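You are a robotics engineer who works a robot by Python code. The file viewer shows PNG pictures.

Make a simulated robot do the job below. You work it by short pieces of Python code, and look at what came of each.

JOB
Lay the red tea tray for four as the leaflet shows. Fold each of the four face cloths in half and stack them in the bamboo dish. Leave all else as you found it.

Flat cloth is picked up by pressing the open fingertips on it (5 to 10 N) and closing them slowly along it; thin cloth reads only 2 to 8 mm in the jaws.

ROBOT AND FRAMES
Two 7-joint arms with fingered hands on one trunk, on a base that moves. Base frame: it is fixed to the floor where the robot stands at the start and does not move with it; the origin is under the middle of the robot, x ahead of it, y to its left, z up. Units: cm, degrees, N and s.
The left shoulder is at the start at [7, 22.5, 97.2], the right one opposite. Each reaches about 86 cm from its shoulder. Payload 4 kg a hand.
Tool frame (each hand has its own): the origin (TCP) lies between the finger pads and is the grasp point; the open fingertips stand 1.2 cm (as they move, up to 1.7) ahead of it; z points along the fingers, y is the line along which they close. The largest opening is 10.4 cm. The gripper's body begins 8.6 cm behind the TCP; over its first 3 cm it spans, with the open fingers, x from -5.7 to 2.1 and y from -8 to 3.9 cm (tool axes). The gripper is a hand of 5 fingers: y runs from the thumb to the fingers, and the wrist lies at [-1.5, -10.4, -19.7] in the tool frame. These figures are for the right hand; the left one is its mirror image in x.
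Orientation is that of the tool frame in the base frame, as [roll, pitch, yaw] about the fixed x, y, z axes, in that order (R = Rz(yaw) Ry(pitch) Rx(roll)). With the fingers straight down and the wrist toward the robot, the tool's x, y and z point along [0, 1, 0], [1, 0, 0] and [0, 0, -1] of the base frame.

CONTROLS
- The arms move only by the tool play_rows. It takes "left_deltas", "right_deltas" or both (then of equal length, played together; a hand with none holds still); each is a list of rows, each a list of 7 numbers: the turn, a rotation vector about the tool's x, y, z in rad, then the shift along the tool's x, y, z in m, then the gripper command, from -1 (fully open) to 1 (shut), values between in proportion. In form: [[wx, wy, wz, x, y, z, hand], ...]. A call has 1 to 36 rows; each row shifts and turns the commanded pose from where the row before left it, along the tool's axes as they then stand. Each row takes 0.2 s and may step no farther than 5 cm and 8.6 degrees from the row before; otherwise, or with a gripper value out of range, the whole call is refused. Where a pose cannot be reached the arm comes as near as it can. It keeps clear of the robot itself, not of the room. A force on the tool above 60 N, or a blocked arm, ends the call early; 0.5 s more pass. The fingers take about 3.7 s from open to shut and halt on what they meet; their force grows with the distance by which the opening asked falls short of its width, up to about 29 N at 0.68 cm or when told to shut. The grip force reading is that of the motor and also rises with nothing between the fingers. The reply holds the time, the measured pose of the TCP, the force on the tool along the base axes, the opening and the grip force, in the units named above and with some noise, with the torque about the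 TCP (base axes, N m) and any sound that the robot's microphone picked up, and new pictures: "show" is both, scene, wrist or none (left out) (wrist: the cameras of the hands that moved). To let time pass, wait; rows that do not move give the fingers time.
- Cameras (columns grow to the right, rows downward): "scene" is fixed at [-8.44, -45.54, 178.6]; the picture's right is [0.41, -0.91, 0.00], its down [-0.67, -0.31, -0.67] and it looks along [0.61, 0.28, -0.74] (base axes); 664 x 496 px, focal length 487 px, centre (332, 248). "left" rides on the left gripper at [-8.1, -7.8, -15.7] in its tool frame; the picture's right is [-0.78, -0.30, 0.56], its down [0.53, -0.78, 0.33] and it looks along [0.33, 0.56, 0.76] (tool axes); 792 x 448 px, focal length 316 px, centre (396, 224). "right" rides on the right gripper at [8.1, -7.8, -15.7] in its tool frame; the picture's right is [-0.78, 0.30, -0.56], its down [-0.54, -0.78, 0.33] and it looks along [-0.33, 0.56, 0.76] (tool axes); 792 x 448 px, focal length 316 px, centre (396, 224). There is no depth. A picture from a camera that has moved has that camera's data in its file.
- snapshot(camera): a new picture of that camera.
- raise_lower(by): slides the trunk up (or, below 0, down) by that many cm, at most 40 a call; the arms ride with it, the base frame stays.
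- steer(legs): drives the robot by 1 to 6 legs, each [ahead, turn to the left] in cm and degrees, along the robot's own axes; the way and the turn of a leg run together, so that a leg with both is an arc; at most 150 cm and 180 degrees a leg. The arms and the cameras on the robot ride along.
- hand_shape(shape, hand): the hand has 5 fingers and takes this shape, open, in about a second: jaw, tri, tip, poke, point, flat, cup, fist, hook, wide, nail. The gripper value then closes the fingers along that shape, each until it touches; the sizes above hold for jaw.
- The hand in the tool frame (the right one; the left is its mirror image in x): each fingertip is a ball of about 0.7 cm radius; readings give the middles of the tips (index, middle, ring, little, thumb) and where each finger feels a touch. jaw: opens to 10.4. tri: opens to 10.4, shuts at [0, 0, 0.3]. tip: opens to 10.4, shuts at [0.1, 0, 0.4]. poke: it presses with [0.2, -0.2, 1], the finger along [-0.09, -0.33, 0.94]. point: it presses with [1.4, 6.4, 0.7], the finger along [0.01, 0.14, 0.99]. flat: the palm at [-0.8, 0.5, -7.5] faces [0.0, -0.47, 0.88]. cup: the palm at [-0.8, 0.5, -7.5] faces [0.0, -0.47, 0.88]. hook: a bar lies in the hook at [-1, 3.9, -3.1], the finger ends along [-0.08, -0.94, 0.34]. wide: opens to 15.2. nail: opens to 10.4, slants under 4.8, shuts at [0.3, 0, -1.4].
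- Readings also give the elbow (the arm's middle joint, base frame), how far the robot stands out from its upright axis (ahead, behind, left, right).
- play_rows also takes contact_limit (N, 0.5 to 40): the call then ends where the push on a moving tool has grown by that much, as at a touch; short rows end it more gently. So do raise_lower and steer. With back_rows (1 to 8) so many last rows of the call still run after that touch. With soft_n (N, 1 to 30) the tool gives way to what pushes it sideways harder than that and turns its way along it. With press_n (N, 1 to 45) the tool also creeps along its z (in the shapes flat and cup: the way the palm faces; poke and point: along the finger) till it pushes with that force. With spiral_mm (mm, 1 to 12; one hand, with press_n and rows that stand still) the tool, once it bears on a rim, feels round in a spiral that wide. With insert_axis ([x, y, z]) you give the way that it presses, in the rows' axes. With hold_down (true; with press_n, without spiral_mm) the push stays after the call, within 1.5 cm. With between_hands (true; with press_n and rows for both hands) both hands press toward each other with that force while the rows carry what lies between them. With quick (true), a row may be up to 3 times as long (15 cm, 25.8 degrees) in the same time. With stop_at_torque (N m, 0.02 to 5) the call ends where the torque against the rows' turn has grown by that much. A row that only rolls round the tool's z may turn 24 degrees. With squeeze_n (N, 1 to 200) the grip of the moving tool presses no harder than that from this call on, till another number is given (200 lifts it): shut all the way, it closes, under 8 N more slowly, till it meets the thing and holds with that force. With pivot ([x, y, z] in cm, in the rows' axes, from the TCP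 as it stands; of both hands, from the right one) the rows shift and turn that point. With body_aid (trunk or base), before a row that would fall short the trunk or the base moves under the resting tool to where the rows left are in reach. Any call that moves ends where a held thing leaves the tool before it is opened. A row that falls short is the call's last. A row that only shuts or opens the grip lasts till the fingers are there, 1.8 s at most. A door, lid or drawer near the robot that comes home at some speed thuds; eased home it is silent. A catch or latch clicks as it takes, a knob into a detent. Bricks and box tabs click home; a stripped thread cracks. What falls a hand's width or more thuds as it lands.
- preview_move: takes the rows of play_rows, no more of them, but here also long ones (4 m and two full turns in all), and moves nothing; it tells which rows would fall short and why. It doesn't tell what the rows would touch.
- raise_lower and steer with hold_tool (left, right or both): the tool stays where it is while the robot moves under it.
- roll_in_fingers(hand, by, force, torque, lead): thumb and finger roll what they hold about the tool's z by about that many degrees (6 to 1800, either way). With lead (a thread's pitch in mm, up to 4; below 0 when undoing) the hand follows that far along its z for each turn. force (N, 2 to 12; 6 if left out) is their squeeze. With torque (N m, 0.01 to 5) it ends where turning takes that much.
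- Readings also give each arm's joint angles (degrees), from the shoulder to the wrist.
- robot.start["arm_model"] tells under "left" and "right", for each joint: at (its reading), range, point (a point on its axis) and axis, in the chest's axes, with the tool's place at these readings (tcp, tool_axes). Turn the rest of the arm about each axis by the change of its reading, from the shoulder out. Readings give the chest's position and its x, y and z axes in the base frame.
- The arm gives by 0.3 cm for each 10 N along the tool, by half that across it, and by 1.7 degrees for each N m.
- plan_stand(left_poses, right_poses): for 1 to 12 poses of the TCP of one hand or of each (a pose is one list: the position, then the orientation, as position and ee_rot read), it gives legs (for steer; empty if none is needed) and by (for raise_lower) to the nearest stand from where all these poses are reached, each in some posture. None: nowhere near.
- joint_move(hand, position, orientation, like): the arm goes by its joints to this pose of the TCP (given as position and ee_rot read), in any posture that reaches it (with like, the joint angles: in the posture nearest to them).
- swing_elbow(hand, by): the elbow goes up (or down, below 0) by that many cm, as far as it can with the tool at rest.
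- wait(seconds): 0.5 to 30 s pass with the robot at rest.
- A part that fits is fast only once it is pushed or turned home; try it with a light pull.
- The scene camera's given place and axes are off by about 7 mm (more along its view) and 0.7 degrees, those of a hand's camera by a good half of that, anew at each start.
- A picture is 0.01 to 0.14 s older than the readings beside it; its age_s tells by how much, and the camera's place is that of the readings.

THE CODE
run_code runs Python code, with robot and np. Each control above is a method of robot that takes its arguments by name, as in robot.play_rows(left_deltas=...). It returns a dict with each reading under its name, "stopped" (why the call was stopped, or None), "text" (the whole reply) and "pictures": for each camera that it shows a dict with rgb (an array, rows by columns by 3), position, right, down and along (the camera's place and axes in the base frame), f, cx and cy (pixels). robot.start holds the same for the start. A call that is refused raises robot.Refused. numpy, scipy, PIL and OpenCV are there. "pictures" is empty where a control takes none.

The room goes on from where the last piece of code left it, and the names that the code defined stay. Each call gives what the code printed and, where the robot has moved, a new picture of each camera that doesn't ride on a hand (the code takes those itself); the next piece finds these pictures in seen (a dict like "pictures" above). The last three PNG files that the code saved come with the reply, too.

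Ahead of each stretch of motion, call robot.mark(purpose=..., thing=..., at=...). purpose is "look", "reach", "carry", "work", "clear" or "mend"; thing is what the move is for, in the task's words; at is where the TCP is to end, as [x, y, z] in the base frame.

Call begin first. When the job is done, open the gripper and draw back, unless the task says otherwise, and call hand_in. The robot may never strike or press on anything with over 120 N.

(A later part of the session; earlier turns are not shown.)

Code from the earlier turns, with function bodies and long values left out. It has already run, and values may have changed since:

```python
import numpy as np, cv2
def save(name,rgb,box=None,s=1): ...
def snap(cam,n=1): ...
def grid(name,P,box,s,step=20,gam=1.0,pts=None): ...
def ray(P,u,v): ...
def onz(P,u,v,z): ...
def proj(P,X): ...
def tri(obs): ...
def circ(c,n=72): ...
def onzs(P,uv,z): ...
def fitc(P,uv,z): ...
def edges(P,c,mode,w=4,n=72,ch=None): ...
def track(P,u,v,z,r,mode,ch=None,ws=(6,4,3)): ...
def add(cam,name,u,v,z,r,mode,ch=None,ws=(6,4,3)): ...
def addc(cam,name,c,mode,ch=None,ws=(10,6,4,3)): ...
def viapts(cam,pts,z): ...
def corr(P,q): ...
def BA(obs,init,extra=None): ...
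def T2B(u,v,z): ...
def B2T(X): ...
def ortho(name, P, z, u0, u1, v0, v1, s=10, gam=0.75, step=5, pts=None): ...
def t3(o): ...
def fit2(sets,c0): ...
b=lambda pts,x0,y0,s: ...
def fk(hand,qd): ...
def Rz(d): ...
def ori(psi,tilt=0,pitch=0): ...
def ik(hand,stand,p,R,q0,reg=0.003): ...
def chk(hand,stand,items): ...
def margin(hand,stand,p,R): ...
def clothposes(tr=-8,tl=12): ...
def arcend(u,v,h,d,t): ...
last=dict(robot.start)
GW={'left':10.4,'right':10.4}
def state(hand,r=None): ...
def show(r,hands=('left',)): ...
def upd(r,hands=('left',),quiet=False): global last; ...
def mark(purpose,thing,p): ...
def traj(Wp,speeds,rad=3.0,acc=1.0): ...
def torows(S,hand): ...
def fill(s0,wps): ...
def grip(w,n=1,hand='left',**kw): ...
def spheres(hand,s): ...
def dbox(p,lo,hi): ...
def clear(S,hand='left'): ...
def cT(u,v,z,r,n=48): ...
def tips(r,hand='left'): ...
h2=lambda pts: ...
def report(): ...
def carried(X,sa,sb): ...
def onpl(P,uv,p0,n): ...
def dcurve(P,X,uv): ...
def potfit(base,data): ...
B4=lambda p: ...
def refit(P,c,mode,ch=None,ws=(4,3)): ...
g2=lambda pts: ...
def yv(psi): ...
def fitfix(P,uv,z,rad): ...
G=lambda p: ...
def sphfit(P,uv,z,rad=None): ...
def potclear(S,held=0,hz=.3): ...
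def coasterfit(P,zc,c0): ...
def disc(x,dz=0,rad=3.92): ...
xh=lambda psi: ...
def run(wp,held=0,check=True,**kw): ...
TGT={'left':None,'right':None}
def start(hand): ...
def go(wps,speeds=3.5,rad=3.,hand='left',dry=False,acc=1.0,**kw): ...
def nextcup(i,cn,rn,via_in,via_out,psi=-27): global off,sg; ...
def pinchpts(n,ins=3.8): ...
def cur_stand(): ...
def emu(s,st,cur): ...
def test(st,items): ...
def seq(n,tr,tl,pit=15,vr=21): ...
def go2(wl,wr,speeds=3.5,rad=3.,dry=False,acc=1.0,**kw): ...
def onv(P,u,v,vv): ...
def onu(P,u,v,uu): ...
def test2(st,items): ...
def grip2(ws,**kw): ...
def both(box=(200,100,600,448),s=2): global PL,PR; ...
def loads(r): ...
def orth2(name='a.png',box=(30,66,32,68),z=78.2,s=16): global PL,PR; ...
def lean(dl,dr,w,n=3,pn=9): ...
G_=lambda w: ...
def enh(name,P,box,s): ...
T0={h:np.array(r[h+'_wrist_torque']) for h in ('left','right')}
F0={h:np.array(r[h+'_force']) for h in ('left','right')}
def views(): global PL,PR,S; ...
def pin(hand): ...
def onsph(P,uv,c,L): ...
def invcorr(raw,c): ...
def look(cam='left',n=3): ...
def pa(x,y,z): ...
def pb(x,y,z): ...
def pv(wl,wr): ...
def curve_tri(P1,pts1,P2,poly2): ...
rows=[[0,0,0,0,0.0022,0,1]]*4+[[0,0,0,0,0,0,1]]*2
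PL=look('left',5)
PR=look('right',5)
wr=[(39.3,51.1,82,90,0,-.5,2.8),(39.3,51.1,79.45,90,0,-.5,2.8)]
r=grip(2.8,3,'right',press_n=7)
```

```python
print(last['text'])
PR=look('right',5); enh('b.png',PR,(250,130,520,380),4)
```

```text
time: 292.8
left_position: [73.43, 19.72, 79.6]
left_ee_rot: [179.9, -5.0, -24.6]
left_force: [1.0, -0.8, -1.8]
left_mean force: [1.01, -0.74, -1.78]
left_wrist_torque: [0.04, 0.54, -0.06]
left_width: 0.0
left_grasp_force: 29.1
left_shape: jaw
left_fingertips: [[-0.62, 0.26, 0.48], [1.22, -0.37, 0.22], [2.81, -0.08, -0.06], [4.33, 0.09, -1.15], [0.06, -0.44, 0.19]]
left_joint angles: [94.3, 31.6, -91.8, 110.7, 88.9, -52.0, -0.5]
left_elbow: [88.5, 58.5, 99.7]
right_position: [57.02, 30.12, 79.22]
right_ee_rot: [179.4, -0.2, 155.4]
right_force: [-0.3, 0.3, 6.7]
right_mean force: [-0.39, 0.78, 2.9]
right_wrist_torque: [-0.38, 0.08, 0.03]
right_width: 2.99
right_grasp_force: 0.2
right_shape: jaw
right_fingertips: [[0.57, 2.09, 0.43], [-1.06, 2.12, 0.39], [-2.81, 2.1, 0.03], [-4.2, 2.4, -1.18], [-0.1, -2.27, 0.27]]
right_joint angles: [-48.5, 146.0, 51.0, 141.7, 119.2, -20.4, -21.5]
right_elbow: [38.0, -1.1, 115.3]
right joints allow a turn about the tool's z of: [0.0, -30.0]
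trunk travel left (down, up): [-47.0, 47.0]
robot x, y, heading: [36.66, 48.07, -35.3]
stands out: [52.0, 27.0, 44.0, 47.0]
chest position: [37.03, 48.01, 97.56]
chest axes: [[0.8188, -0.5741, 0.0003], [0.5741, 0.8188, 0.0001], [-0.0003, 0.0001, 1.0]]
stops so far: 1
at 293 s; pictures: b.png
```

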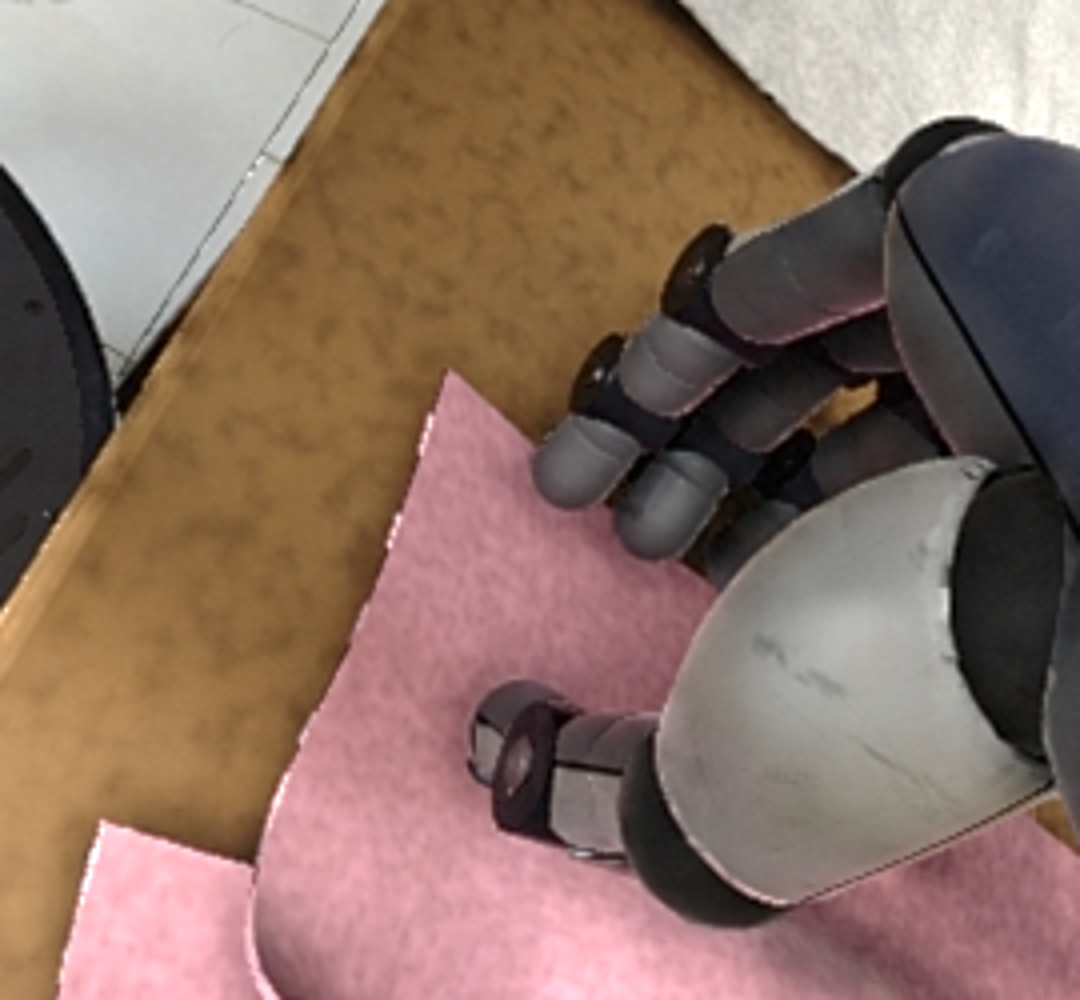

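```python
r=grip(0,2,'right',press_n=8); TGT['right']=None
print(last['right_fingertips'],last['left_fingertips'],last['left_grasp_force'])
PR=look('right',5); enh('b.png',PR,(250,130,520,380),4); PL=look('left',5); enh('a.png',PL,(330,200,590,400),4)
```

```text
t 295.4 stopped: stopped in row 2 (right hand): the held thing left the tool; the commanded pose is now the measured one
right [39.38 51.13 79.17 89.99  0.2  -0.7 ] w 0.0 gf 29.3 F [ 0.3 -0.7  2.3] el [ 35.  15. 115.] q [-48.7, 145.9, 51.0, 141.6, 119.2, -20.4, -21.6]
   left_mean force : [0.95, -0.87, -1.69]
   right_mean force : [0.48, -1.22, 5.11]
   right joints allow a turn about the tool's z of : [0.0, -30.0]
   stops so far : 1
   stopped in row 2 (right hand) : the held thing left the tool; the commanded pose is now the measured one
[[0.66, 0.22, 0.38], [-1.08, -0.15, 0.31], [-2.73, 0.03, -0.05], [-4.28, 0.21, -1.23], [-0.03, -0.28, -0.1]] [[-0.62, 0.26, 0.48], [1.22, -0.37, 0.22], [2.81, -0.08, -0.06], [4.33, 0.09, -1.15], [0.06, -0.44, 0.19]] 29.0
at 295 s; pictures: scene, b.png, a.png
```

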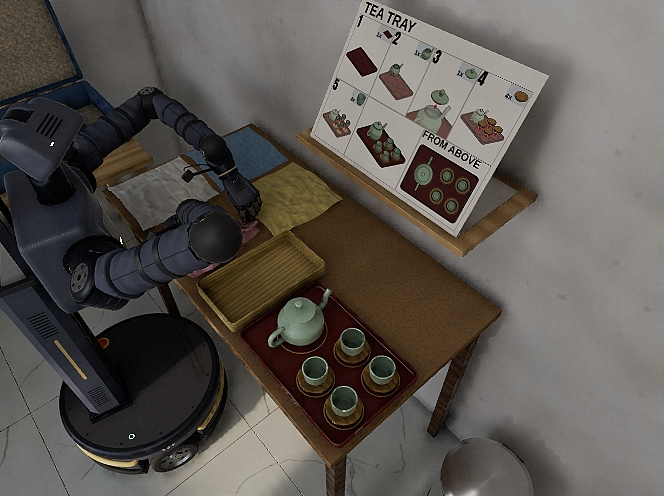

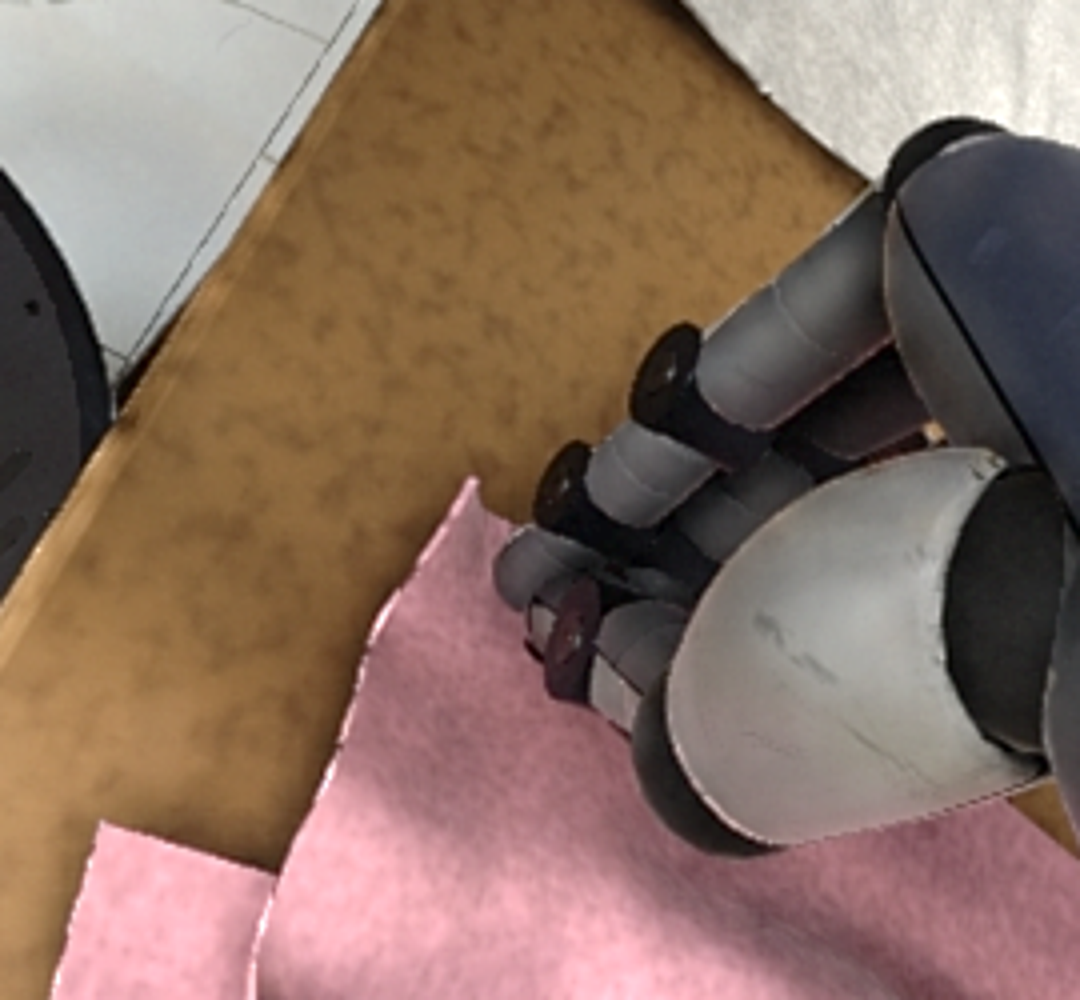

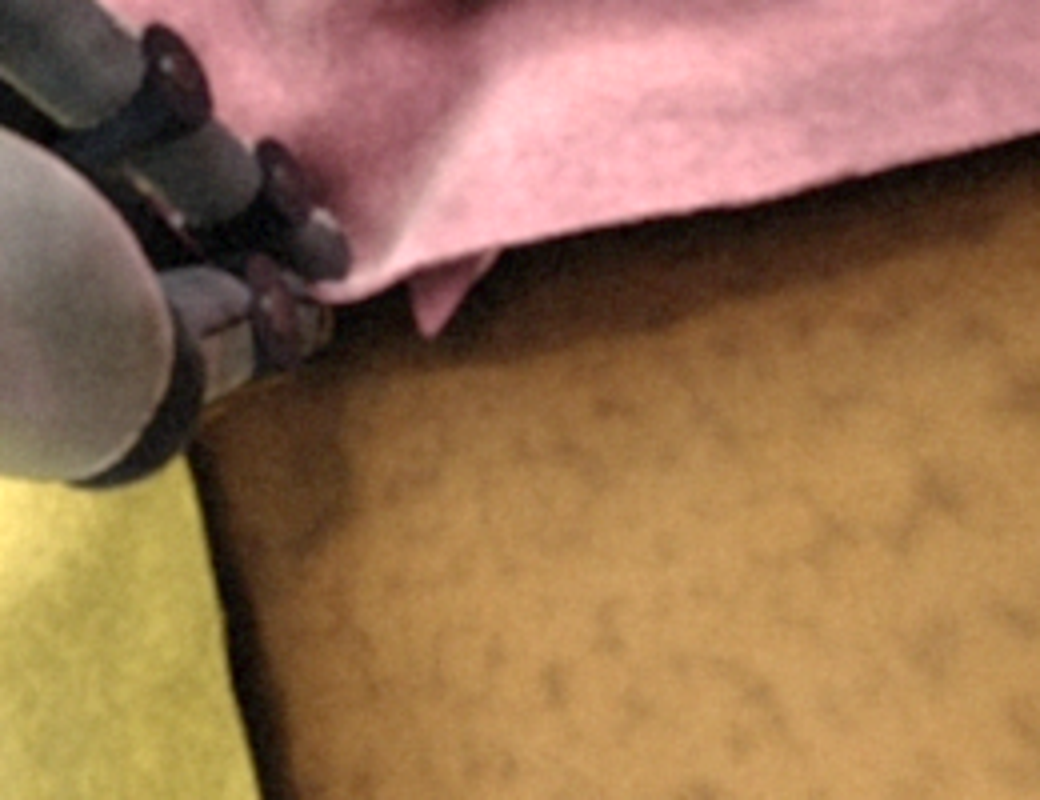

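```python
for z in (78.3,78.8,79.3): print([B2T(onz(PR,250+x/4,130+y/4,z)).round(1).tolist() for x,y in ((472,478),(485,510),(515,525),(375,630),(275,875),(103,822))])
orth2('c.png',(31,65,34,62),78.3,22)
print(last['text'].split('right_position')[1][:600])
```

```text
[[37.6, 52.3, 78.3], [38.0, 52.0, 78.3], [38.5, 52.0, 78.3], [37.1, 49.4, 78.3], [37.1, 45.9, 78.3], [34.9, 45.6, 78.3]]
[[37.4, 52.0, 78.8], [37.8, 51.7, 78.8], [38.3, 51.7, 78.8], [36.9, 49.2, 78.8], [37.0, 45.8, 78.8], [34.8, 45.5, 78.8]]
[[37.2, 51.7, 79.3], [37.6, 51.4, 79.3], [38.1, 51.5, 79.3], [36.7, 49.0, 79.3], [36.8, 45.7, 79.3], [34.7, 45.4, 79.3]]
: [57.09, 30.11, 79.17]
right_ee_rot: [179.3, -0.2, 155.4]
right_force: [0.0, -0.8, 2.3]
right_mean force: [0.48, -1.22, 5.11]
right_wrist_torque: [-0.04, -0.1, -0.01]
right_width: 0.0
right_grasp_force: 29.3
right_shape: jaw
right_fingertips: [[0.66, 0.22, 0.38], [-1.08, -0.15, 0.31], [-2.73, 0.03, -0.05], [-4.28, 0.21, -1.23], [-0.03, -0.28, -0.1]]
right_joint angles: [-48.7, 145.9, 51.0, 141.6, 119.2, -20.4, -21.6]
right_elbow: [38.0, -1.2, 115.2]
right joints allow a turn about the tool's z of: [0.0, -30.0]
trunk travel left (down, up): [-47.1, 46.9]
robot x, y, heading: [36.66, 48.06, -35
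at 295 s; pictures: c.png
```

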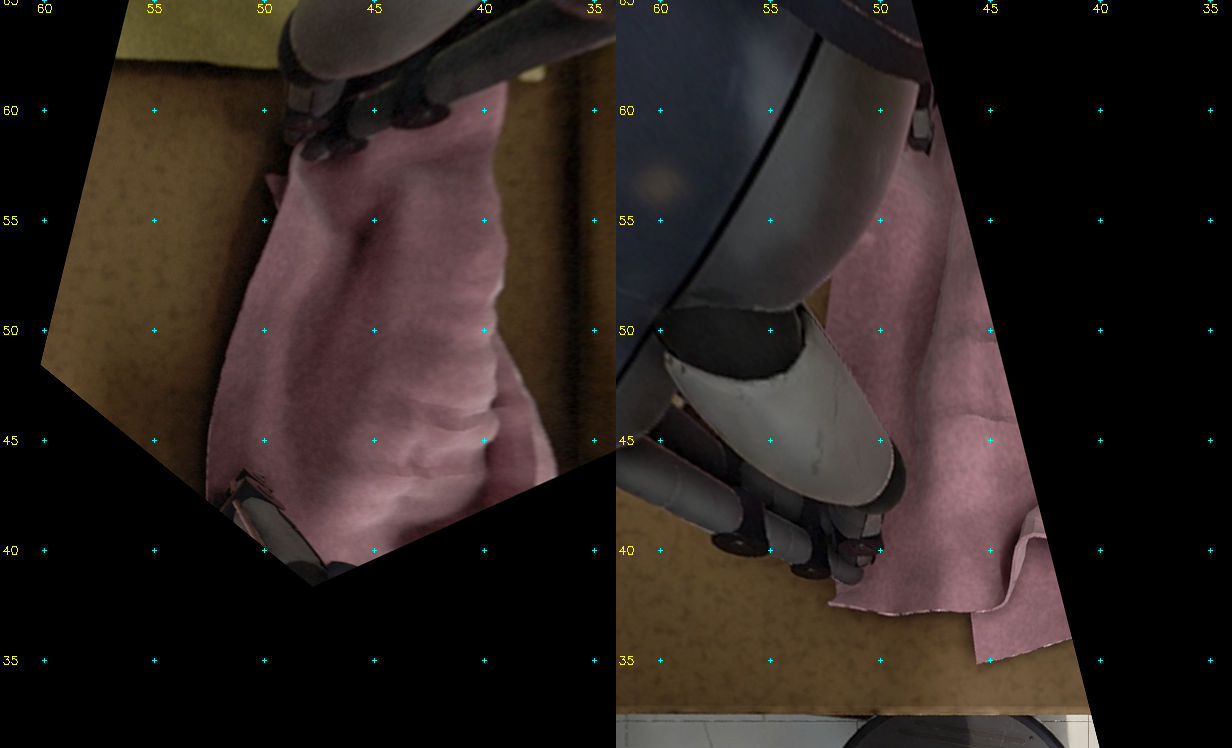

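```python
mark('mend','pink face cloth',(39.4,51.1,79.2))
r=grip(3.4,3,'right',press_n=4); TGT['right']=None
g=G_(3.4) if False else float(1-2*3.4/10.4)
r=robot.play_rows(right_deltas=[[np.radians(-1.0),0,0,0,0,0,g],[0,0,0,0,0,0,g],[0,0,0,0,0,0,g],[0,0,0,0,0,0,g]],press_n=10); upd(r,('right',))
loads(r)
PR=look('right',5); enh('b.png',PR,(250,130,520,380),4)
```

```text
t 297.4 stopped: None
right [39.38 51.34 79.24 89.89  0.2  -0.7 ] w 3.52 gf 0.1 F [-1.   4.9  5.4] el [ 35.  15. 115.] q [-48.5, 146.3, 51.1, 141.5, 119.2, -20.1, -21.2]
   left_mean force : [0.81, -1.0, -1.76]
   right_mean force : [1.28, 4.64, 5.13]
   right joints allow a turn about the tool's z of : [0.0, -30.0]
   stops so far : 1
t 298.4 stopped: None
right [39.33 51.37 79.27 89.79  0.   -1.5 ] w 3.54 gf 0.2 F [-0.7  4.3 10.7] el [ 35.  15. 115.] q [-48.8, 145.7, 50.9, 141.8, 118.8, -19.6, -21.4]
   left_mean force : [0.57, -0.87, -1.68]
   right_mean force : [1.17, 4.26, 10.67]
   right joints allow a turn about the tool's z of : [0.0, -30.0]
   stops so far : 1
left dF tool [1.3 0.  0.9] dT tool [-0.09 -0.28  0.25] tips [[0.26, 0.48], [-0.37, 0.22], [-0.44, 0.19]]
right dF tool [-0.3  3.8 -9.8] dT tool [0.22 0.07 0.04] tips [[2.36, 0.39], [2.35, 0.4], [-2.61, 0.29]]
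at 298 s; pictures: scene, b.png
```

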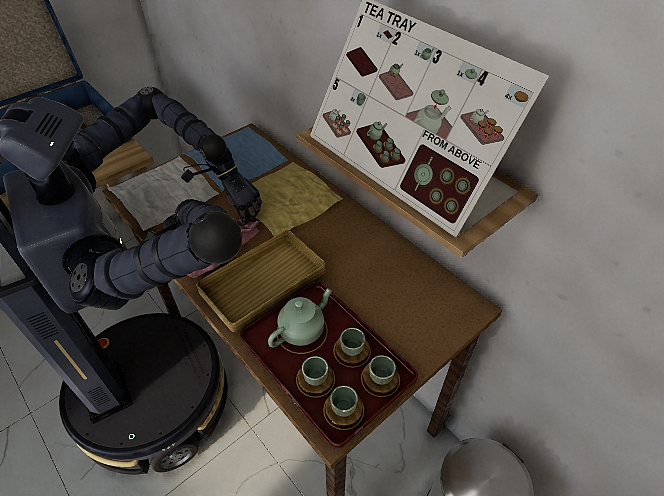

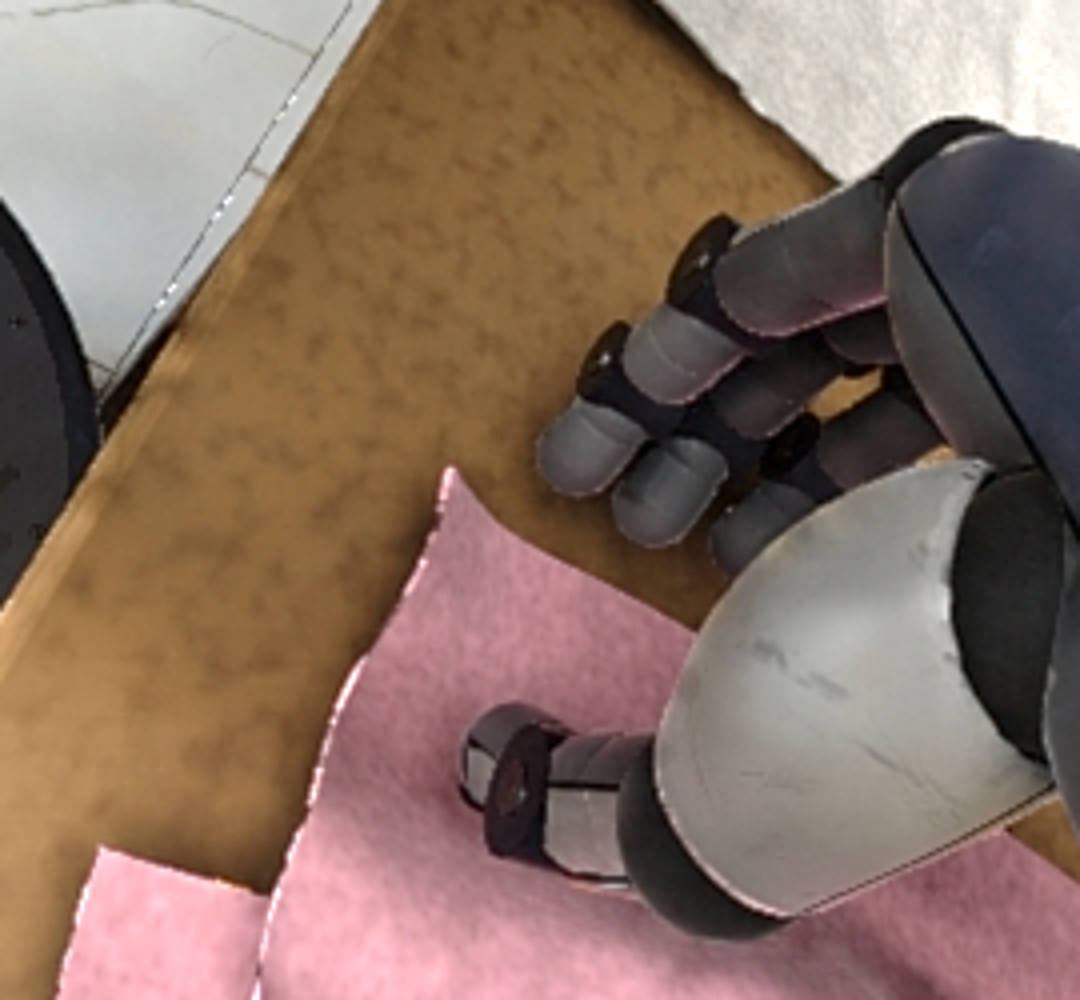

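```python
PL=look('left',6); S=look('scene',10); PR=look('right',6)
enh('a.png',PL,(560,40,792,260),4.5); orth2('b.png',(31,65,40,60),78.2,28); enh('c.png',S,(160,220,240,290),12)
```

```text
at 298 s; pictures: a.png, b.png, c.png
```

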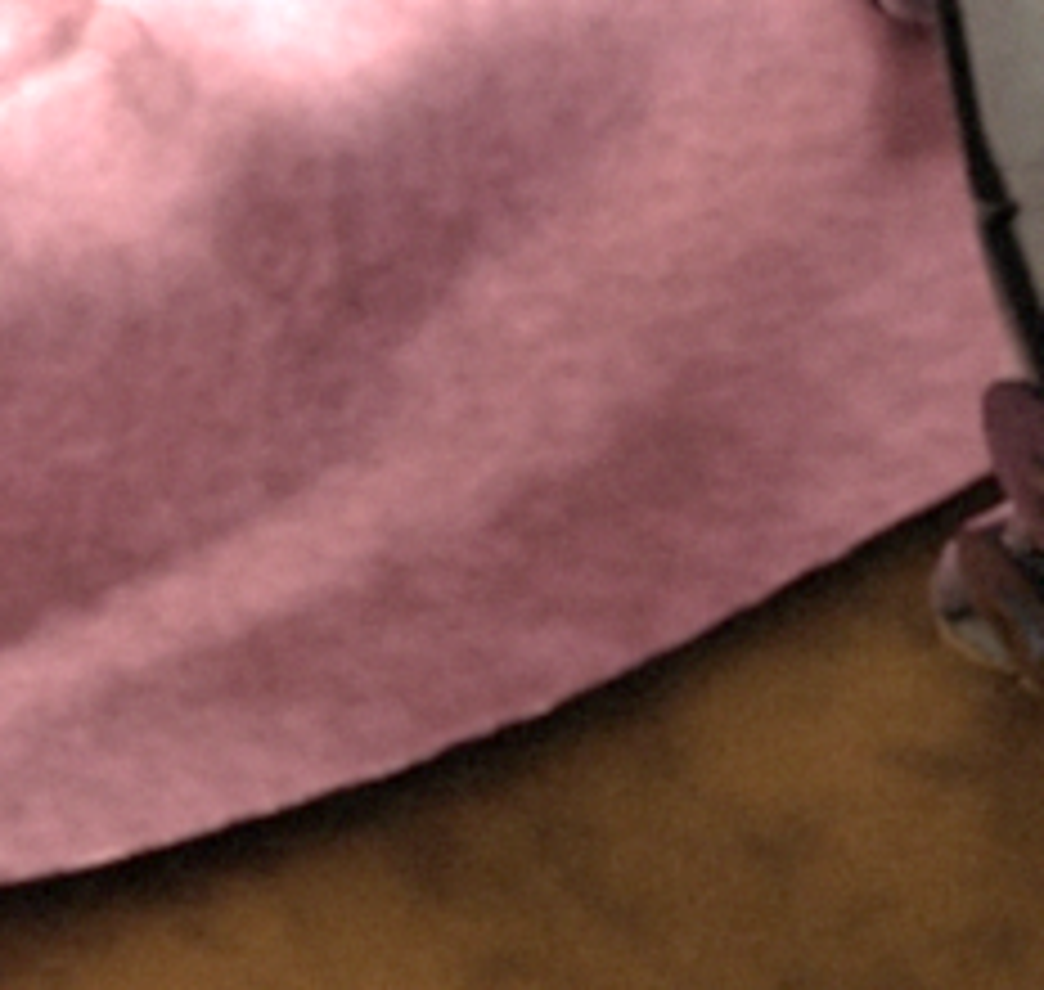

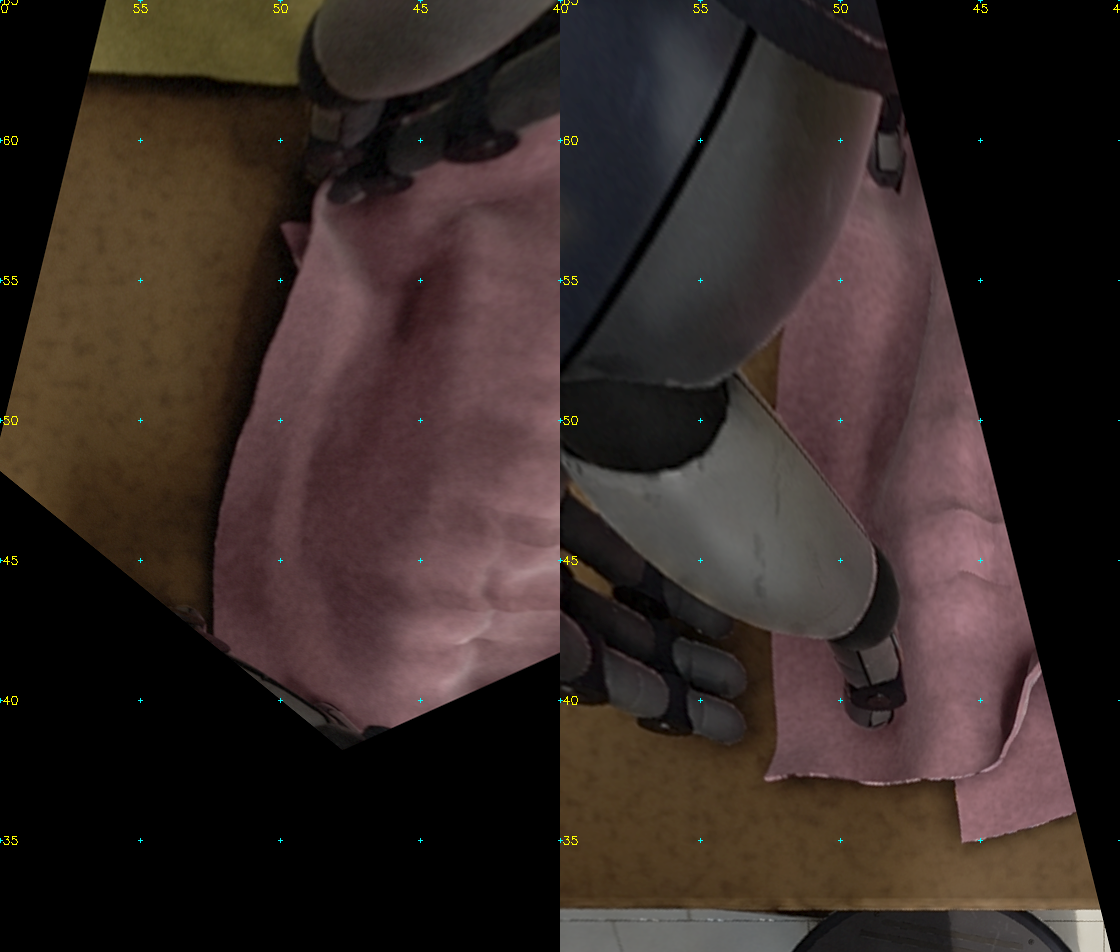

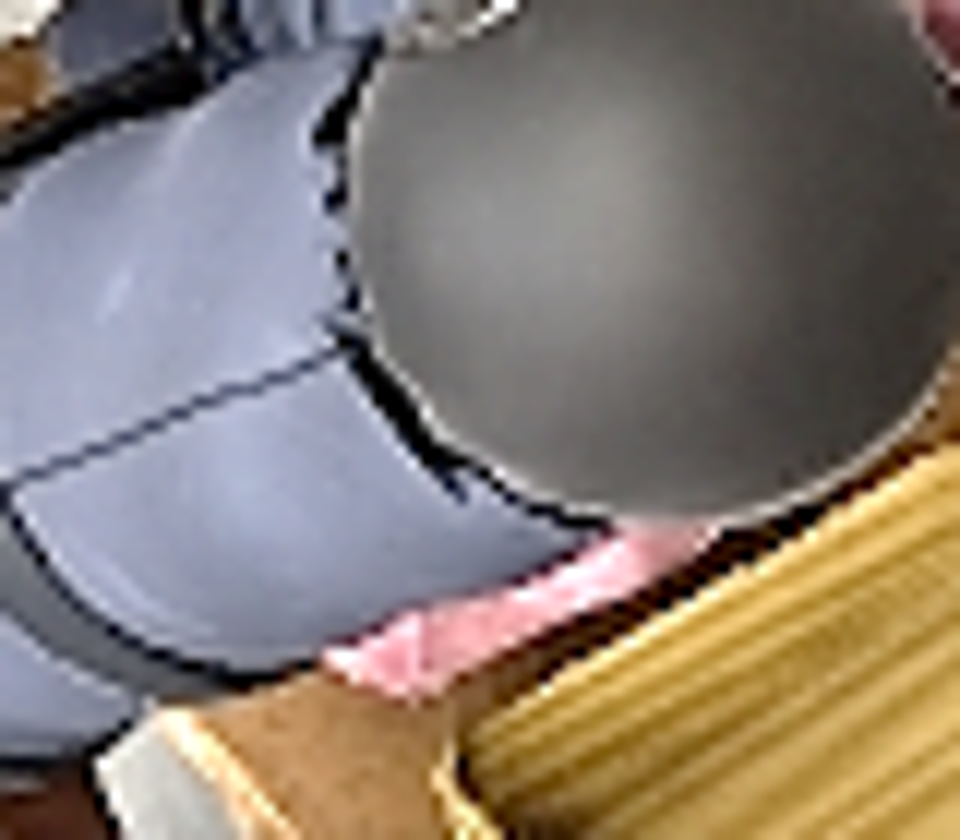

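```python
g=float(1-2*3.4/10.4)
r=robot.play_rows(right_deltas=[[np.radians(-.4),0,0,0,0,0,g],[0,0,0,0,0,0,1]],press_n=11); GW['right']=0; upd(r,('right',))
print(last['right_fingertips'])
PR=look('right',5); enh('b.png',PR,(250,130,520,380),4)
```

```text
t 301.2 stopped: stopped in row 2 (right hand): the held thing left the tool; the commanded pose is now the measured one
right [39.38 51.11 79.09 89.79  0.   -2.2 ] w 0.0 gf 28.7 F [ 0.3 -0.6  1.9] el [ 35.  14. 115.] q [-49.4, 144.6, 50.6, 142.0, 118.5, -19.5, -22.3]
   right joints allow a turn about the tool's z of : [0.0, -30.0]
   stops so far : 1
   stopped in row 2 (right hand) : the held thing left the tool; the commanded pose is now the measured one
[[0.58, -0.19, 0.2], [-1.17, -0.31, 0.19], [-2.86, 0.11, 0.06], [-4.26, 0.05, -1.3], [-0.18, -0.54, -0.13]]
at 301 s; pictures: scene, b.png
```

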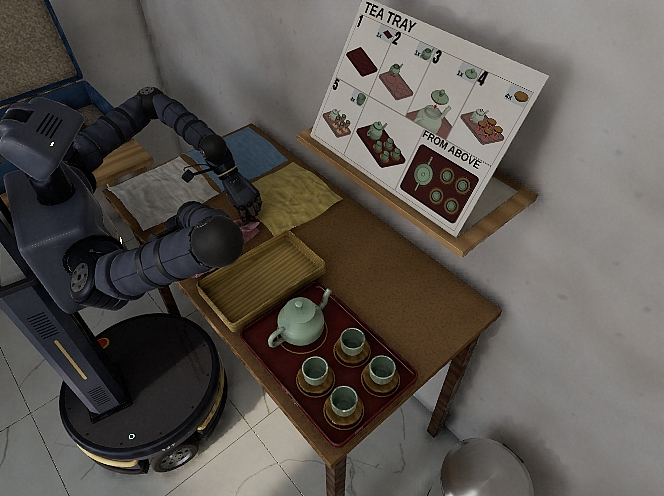

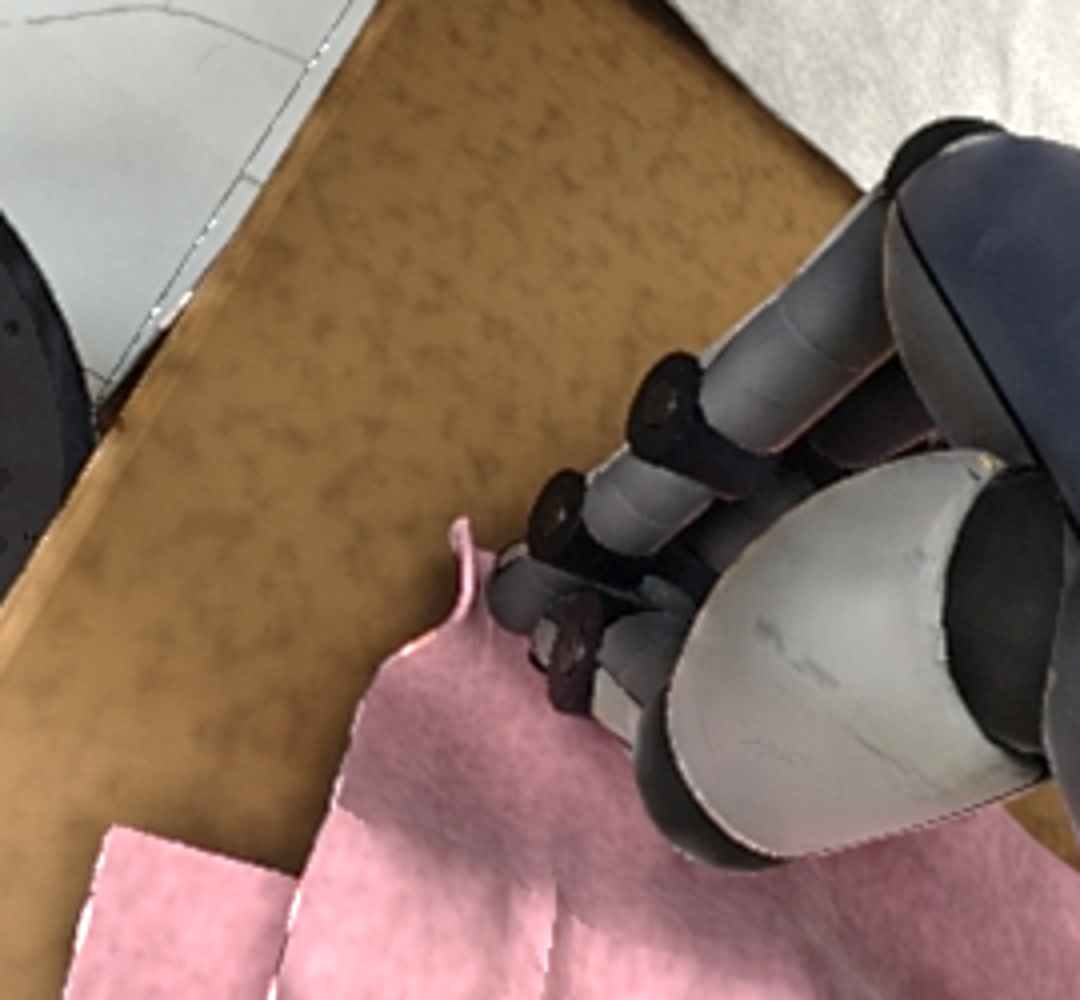

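```python
g=float(1-2*1.9/10.4)
r=robot.play_rows(right_deltas=[[0,0,0,0,0.0015,0,g]]*4+[[0,0,0,0,0,0,g]]*2,press_n=7); GW['right']=1.9; upd(r,('right',))
print(last['right_fingertips'])
PR=look('right',6); PL=look('left',6); enh('b.png',PR,(320,210,440,330),8); enh('a.png',PL,(660,60,792,230),6); orth2('c.png',(33,48,44,58),78.2,45)
```

```text
t 302.9 stopped: None
right [39.49 51.99 79.26 89.79 -0.1  -2.3 ] w 1.93 gf 0.0 F [1.7 4.2 8.6] el [ 35.  15. 115.] q [-49.0, 146.7, 51.0, 141.6, 118.3, -18.2, -20.7]
   left_mean force : [0.44, -0.33, -1.37]
   right_mean force : [2.89, 2.2, 9.41]
   right joints allow a turn about the tool's z of : [0.0, -30.0]
   stops so far : 1
[[0.55, 1.74, 0.39], [-1.13, 1.75, 0.36], [-2.78, 1.73, 0.2], [-4.14, 1.95, -1.19], [-0.02, -1.46, 0.23]]
at 303 s; pictures: scene, b.png, a.png, c.png
```

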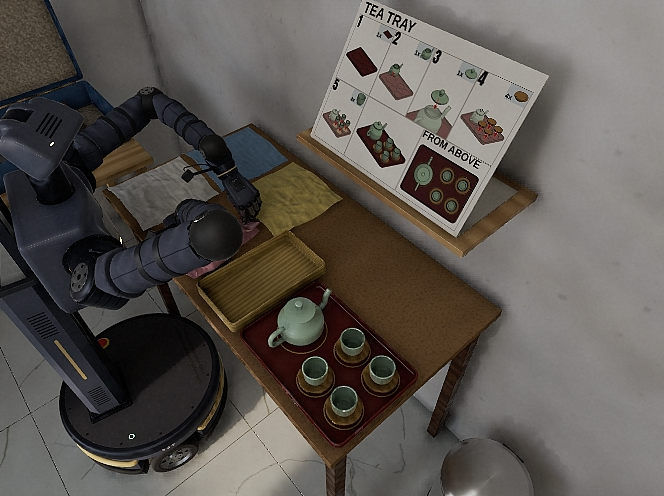

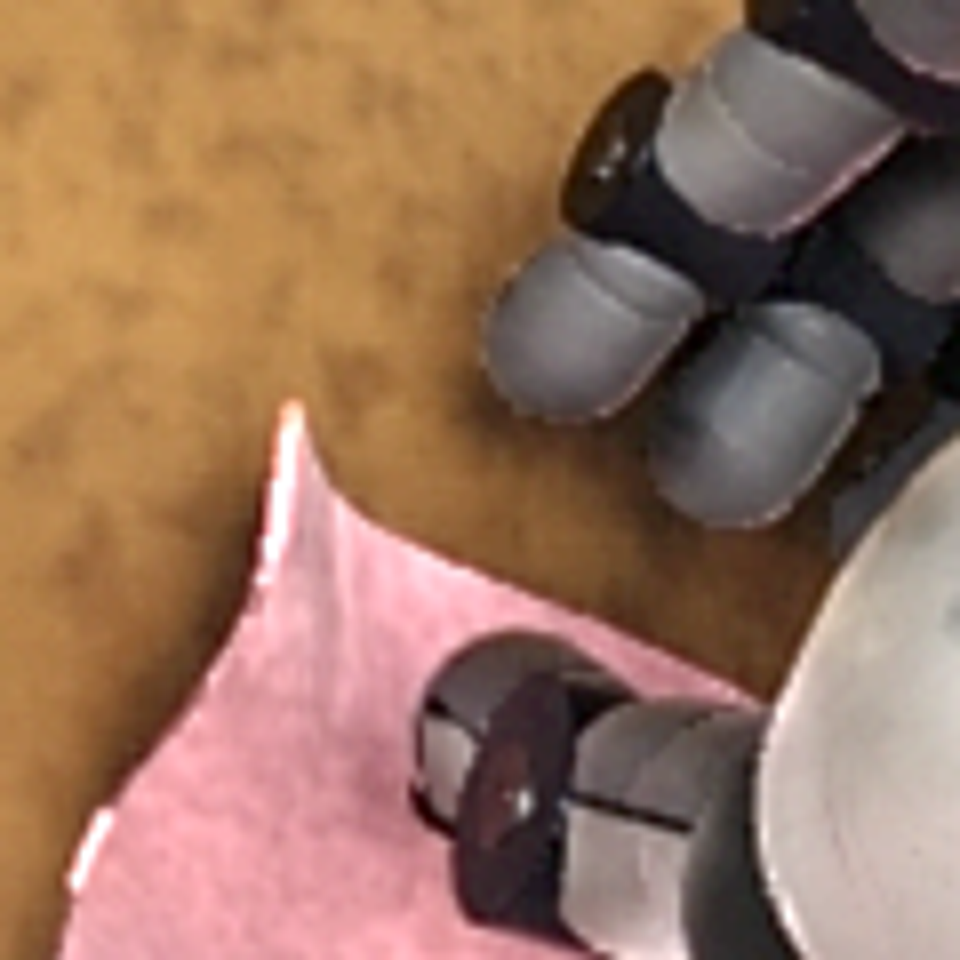

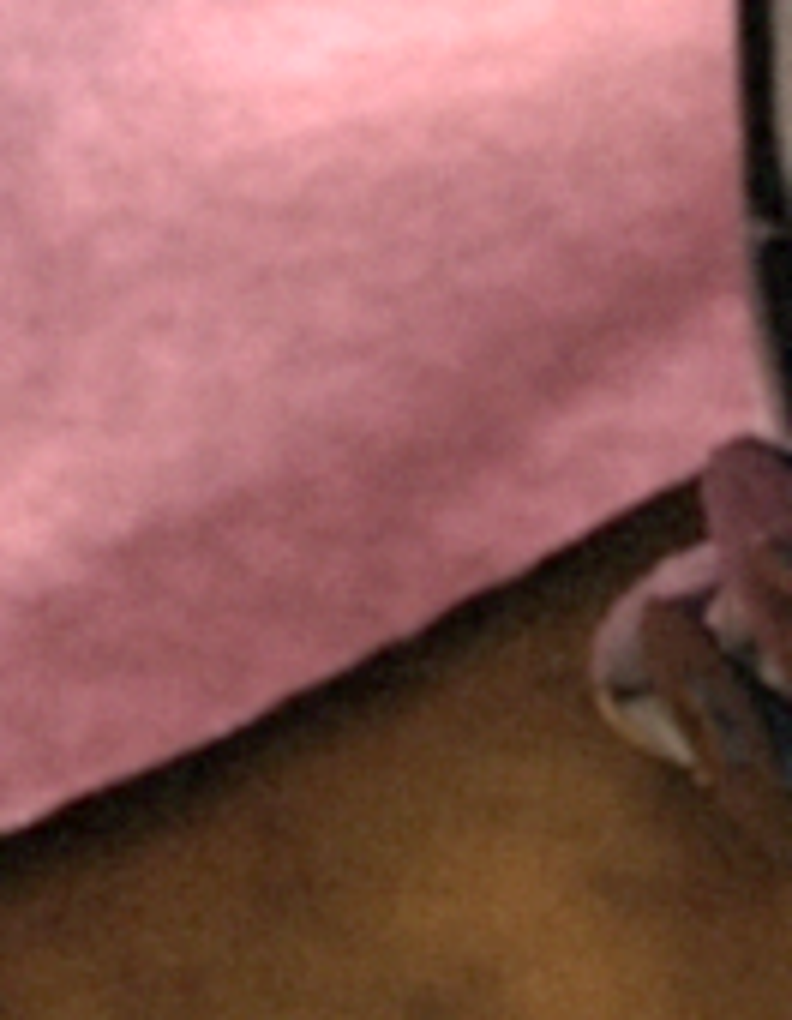

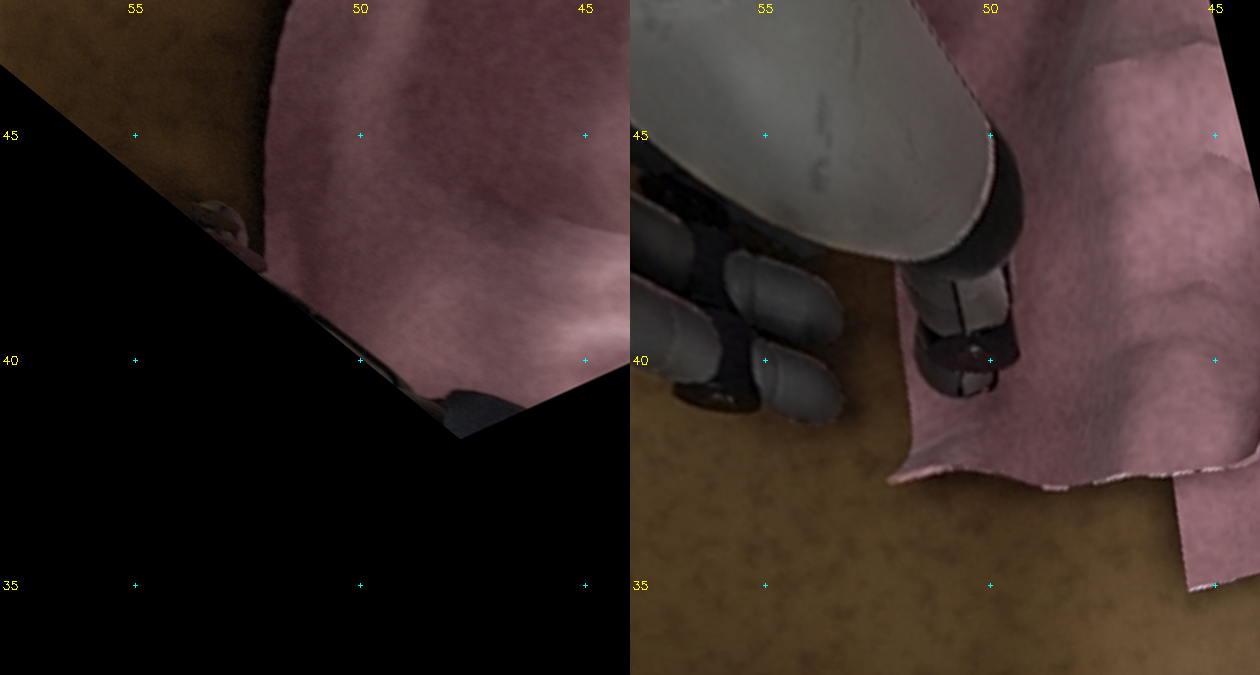

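```python
TGT['left']=TGT['right']=None
wl=[(58.3,48.8,83,-90,5,0,0),(56.8,50.5,90,-90,5,0,0)]
wr=[(39.9,51.8,81.0,90,0,-2,2.2),(41.0,51.3,82.0,90,0,-1,3.2)]
Sx,ok=go2(wl,wr,[1.2,1.6],1.5,dry=True)
mark('mend','pink face cloth',(56.8,50.5,90))
r=go2(wl,wr,[1.2,1.6],1.5)
PR=look('right',6); PL=look('left',6); S=look('scene',6)
enh('b.png',PR,(250,130,600,448),3); enh('a.png',PL,(300,0,792,448),2); enh('c.png',S,(160,160,280,290),7)
```

```text
9 every row is in reach
shelf clearance 20.2 at row 9 wall 26.4
shelf clearance 23.8 at row 9 wall 43.5
t 305.2 stopped: None
left [ 56.8   50.46  90.05 -90.01   5.    -0.2 ] w 0.0 gf 29.1 F [ 0.   0.1 -0.3] el [ 55.  92. 104.] q [103.6, 34.1, -83.3, 112.2, 101.2, -61.6, -0.4]
right [40.9  51.06 81.71 89.89 -0.1  -0.8 ] w 3.17 gf 0.0 F [-0.2  0.5  0. ] el [ 34.  13. 114.] q [-49.7, 142.6, 57.1, 138.4, 124.8, -27.8, -25.0]
   left joints allow a turn about the tool's z of : [170.0, -180.0]
   right joints allow a turn about the tool's z of : [10.0, -30.0]
   stops so far : 1
at 305 s; pictures: scene, b.png, a.png, c.png
```

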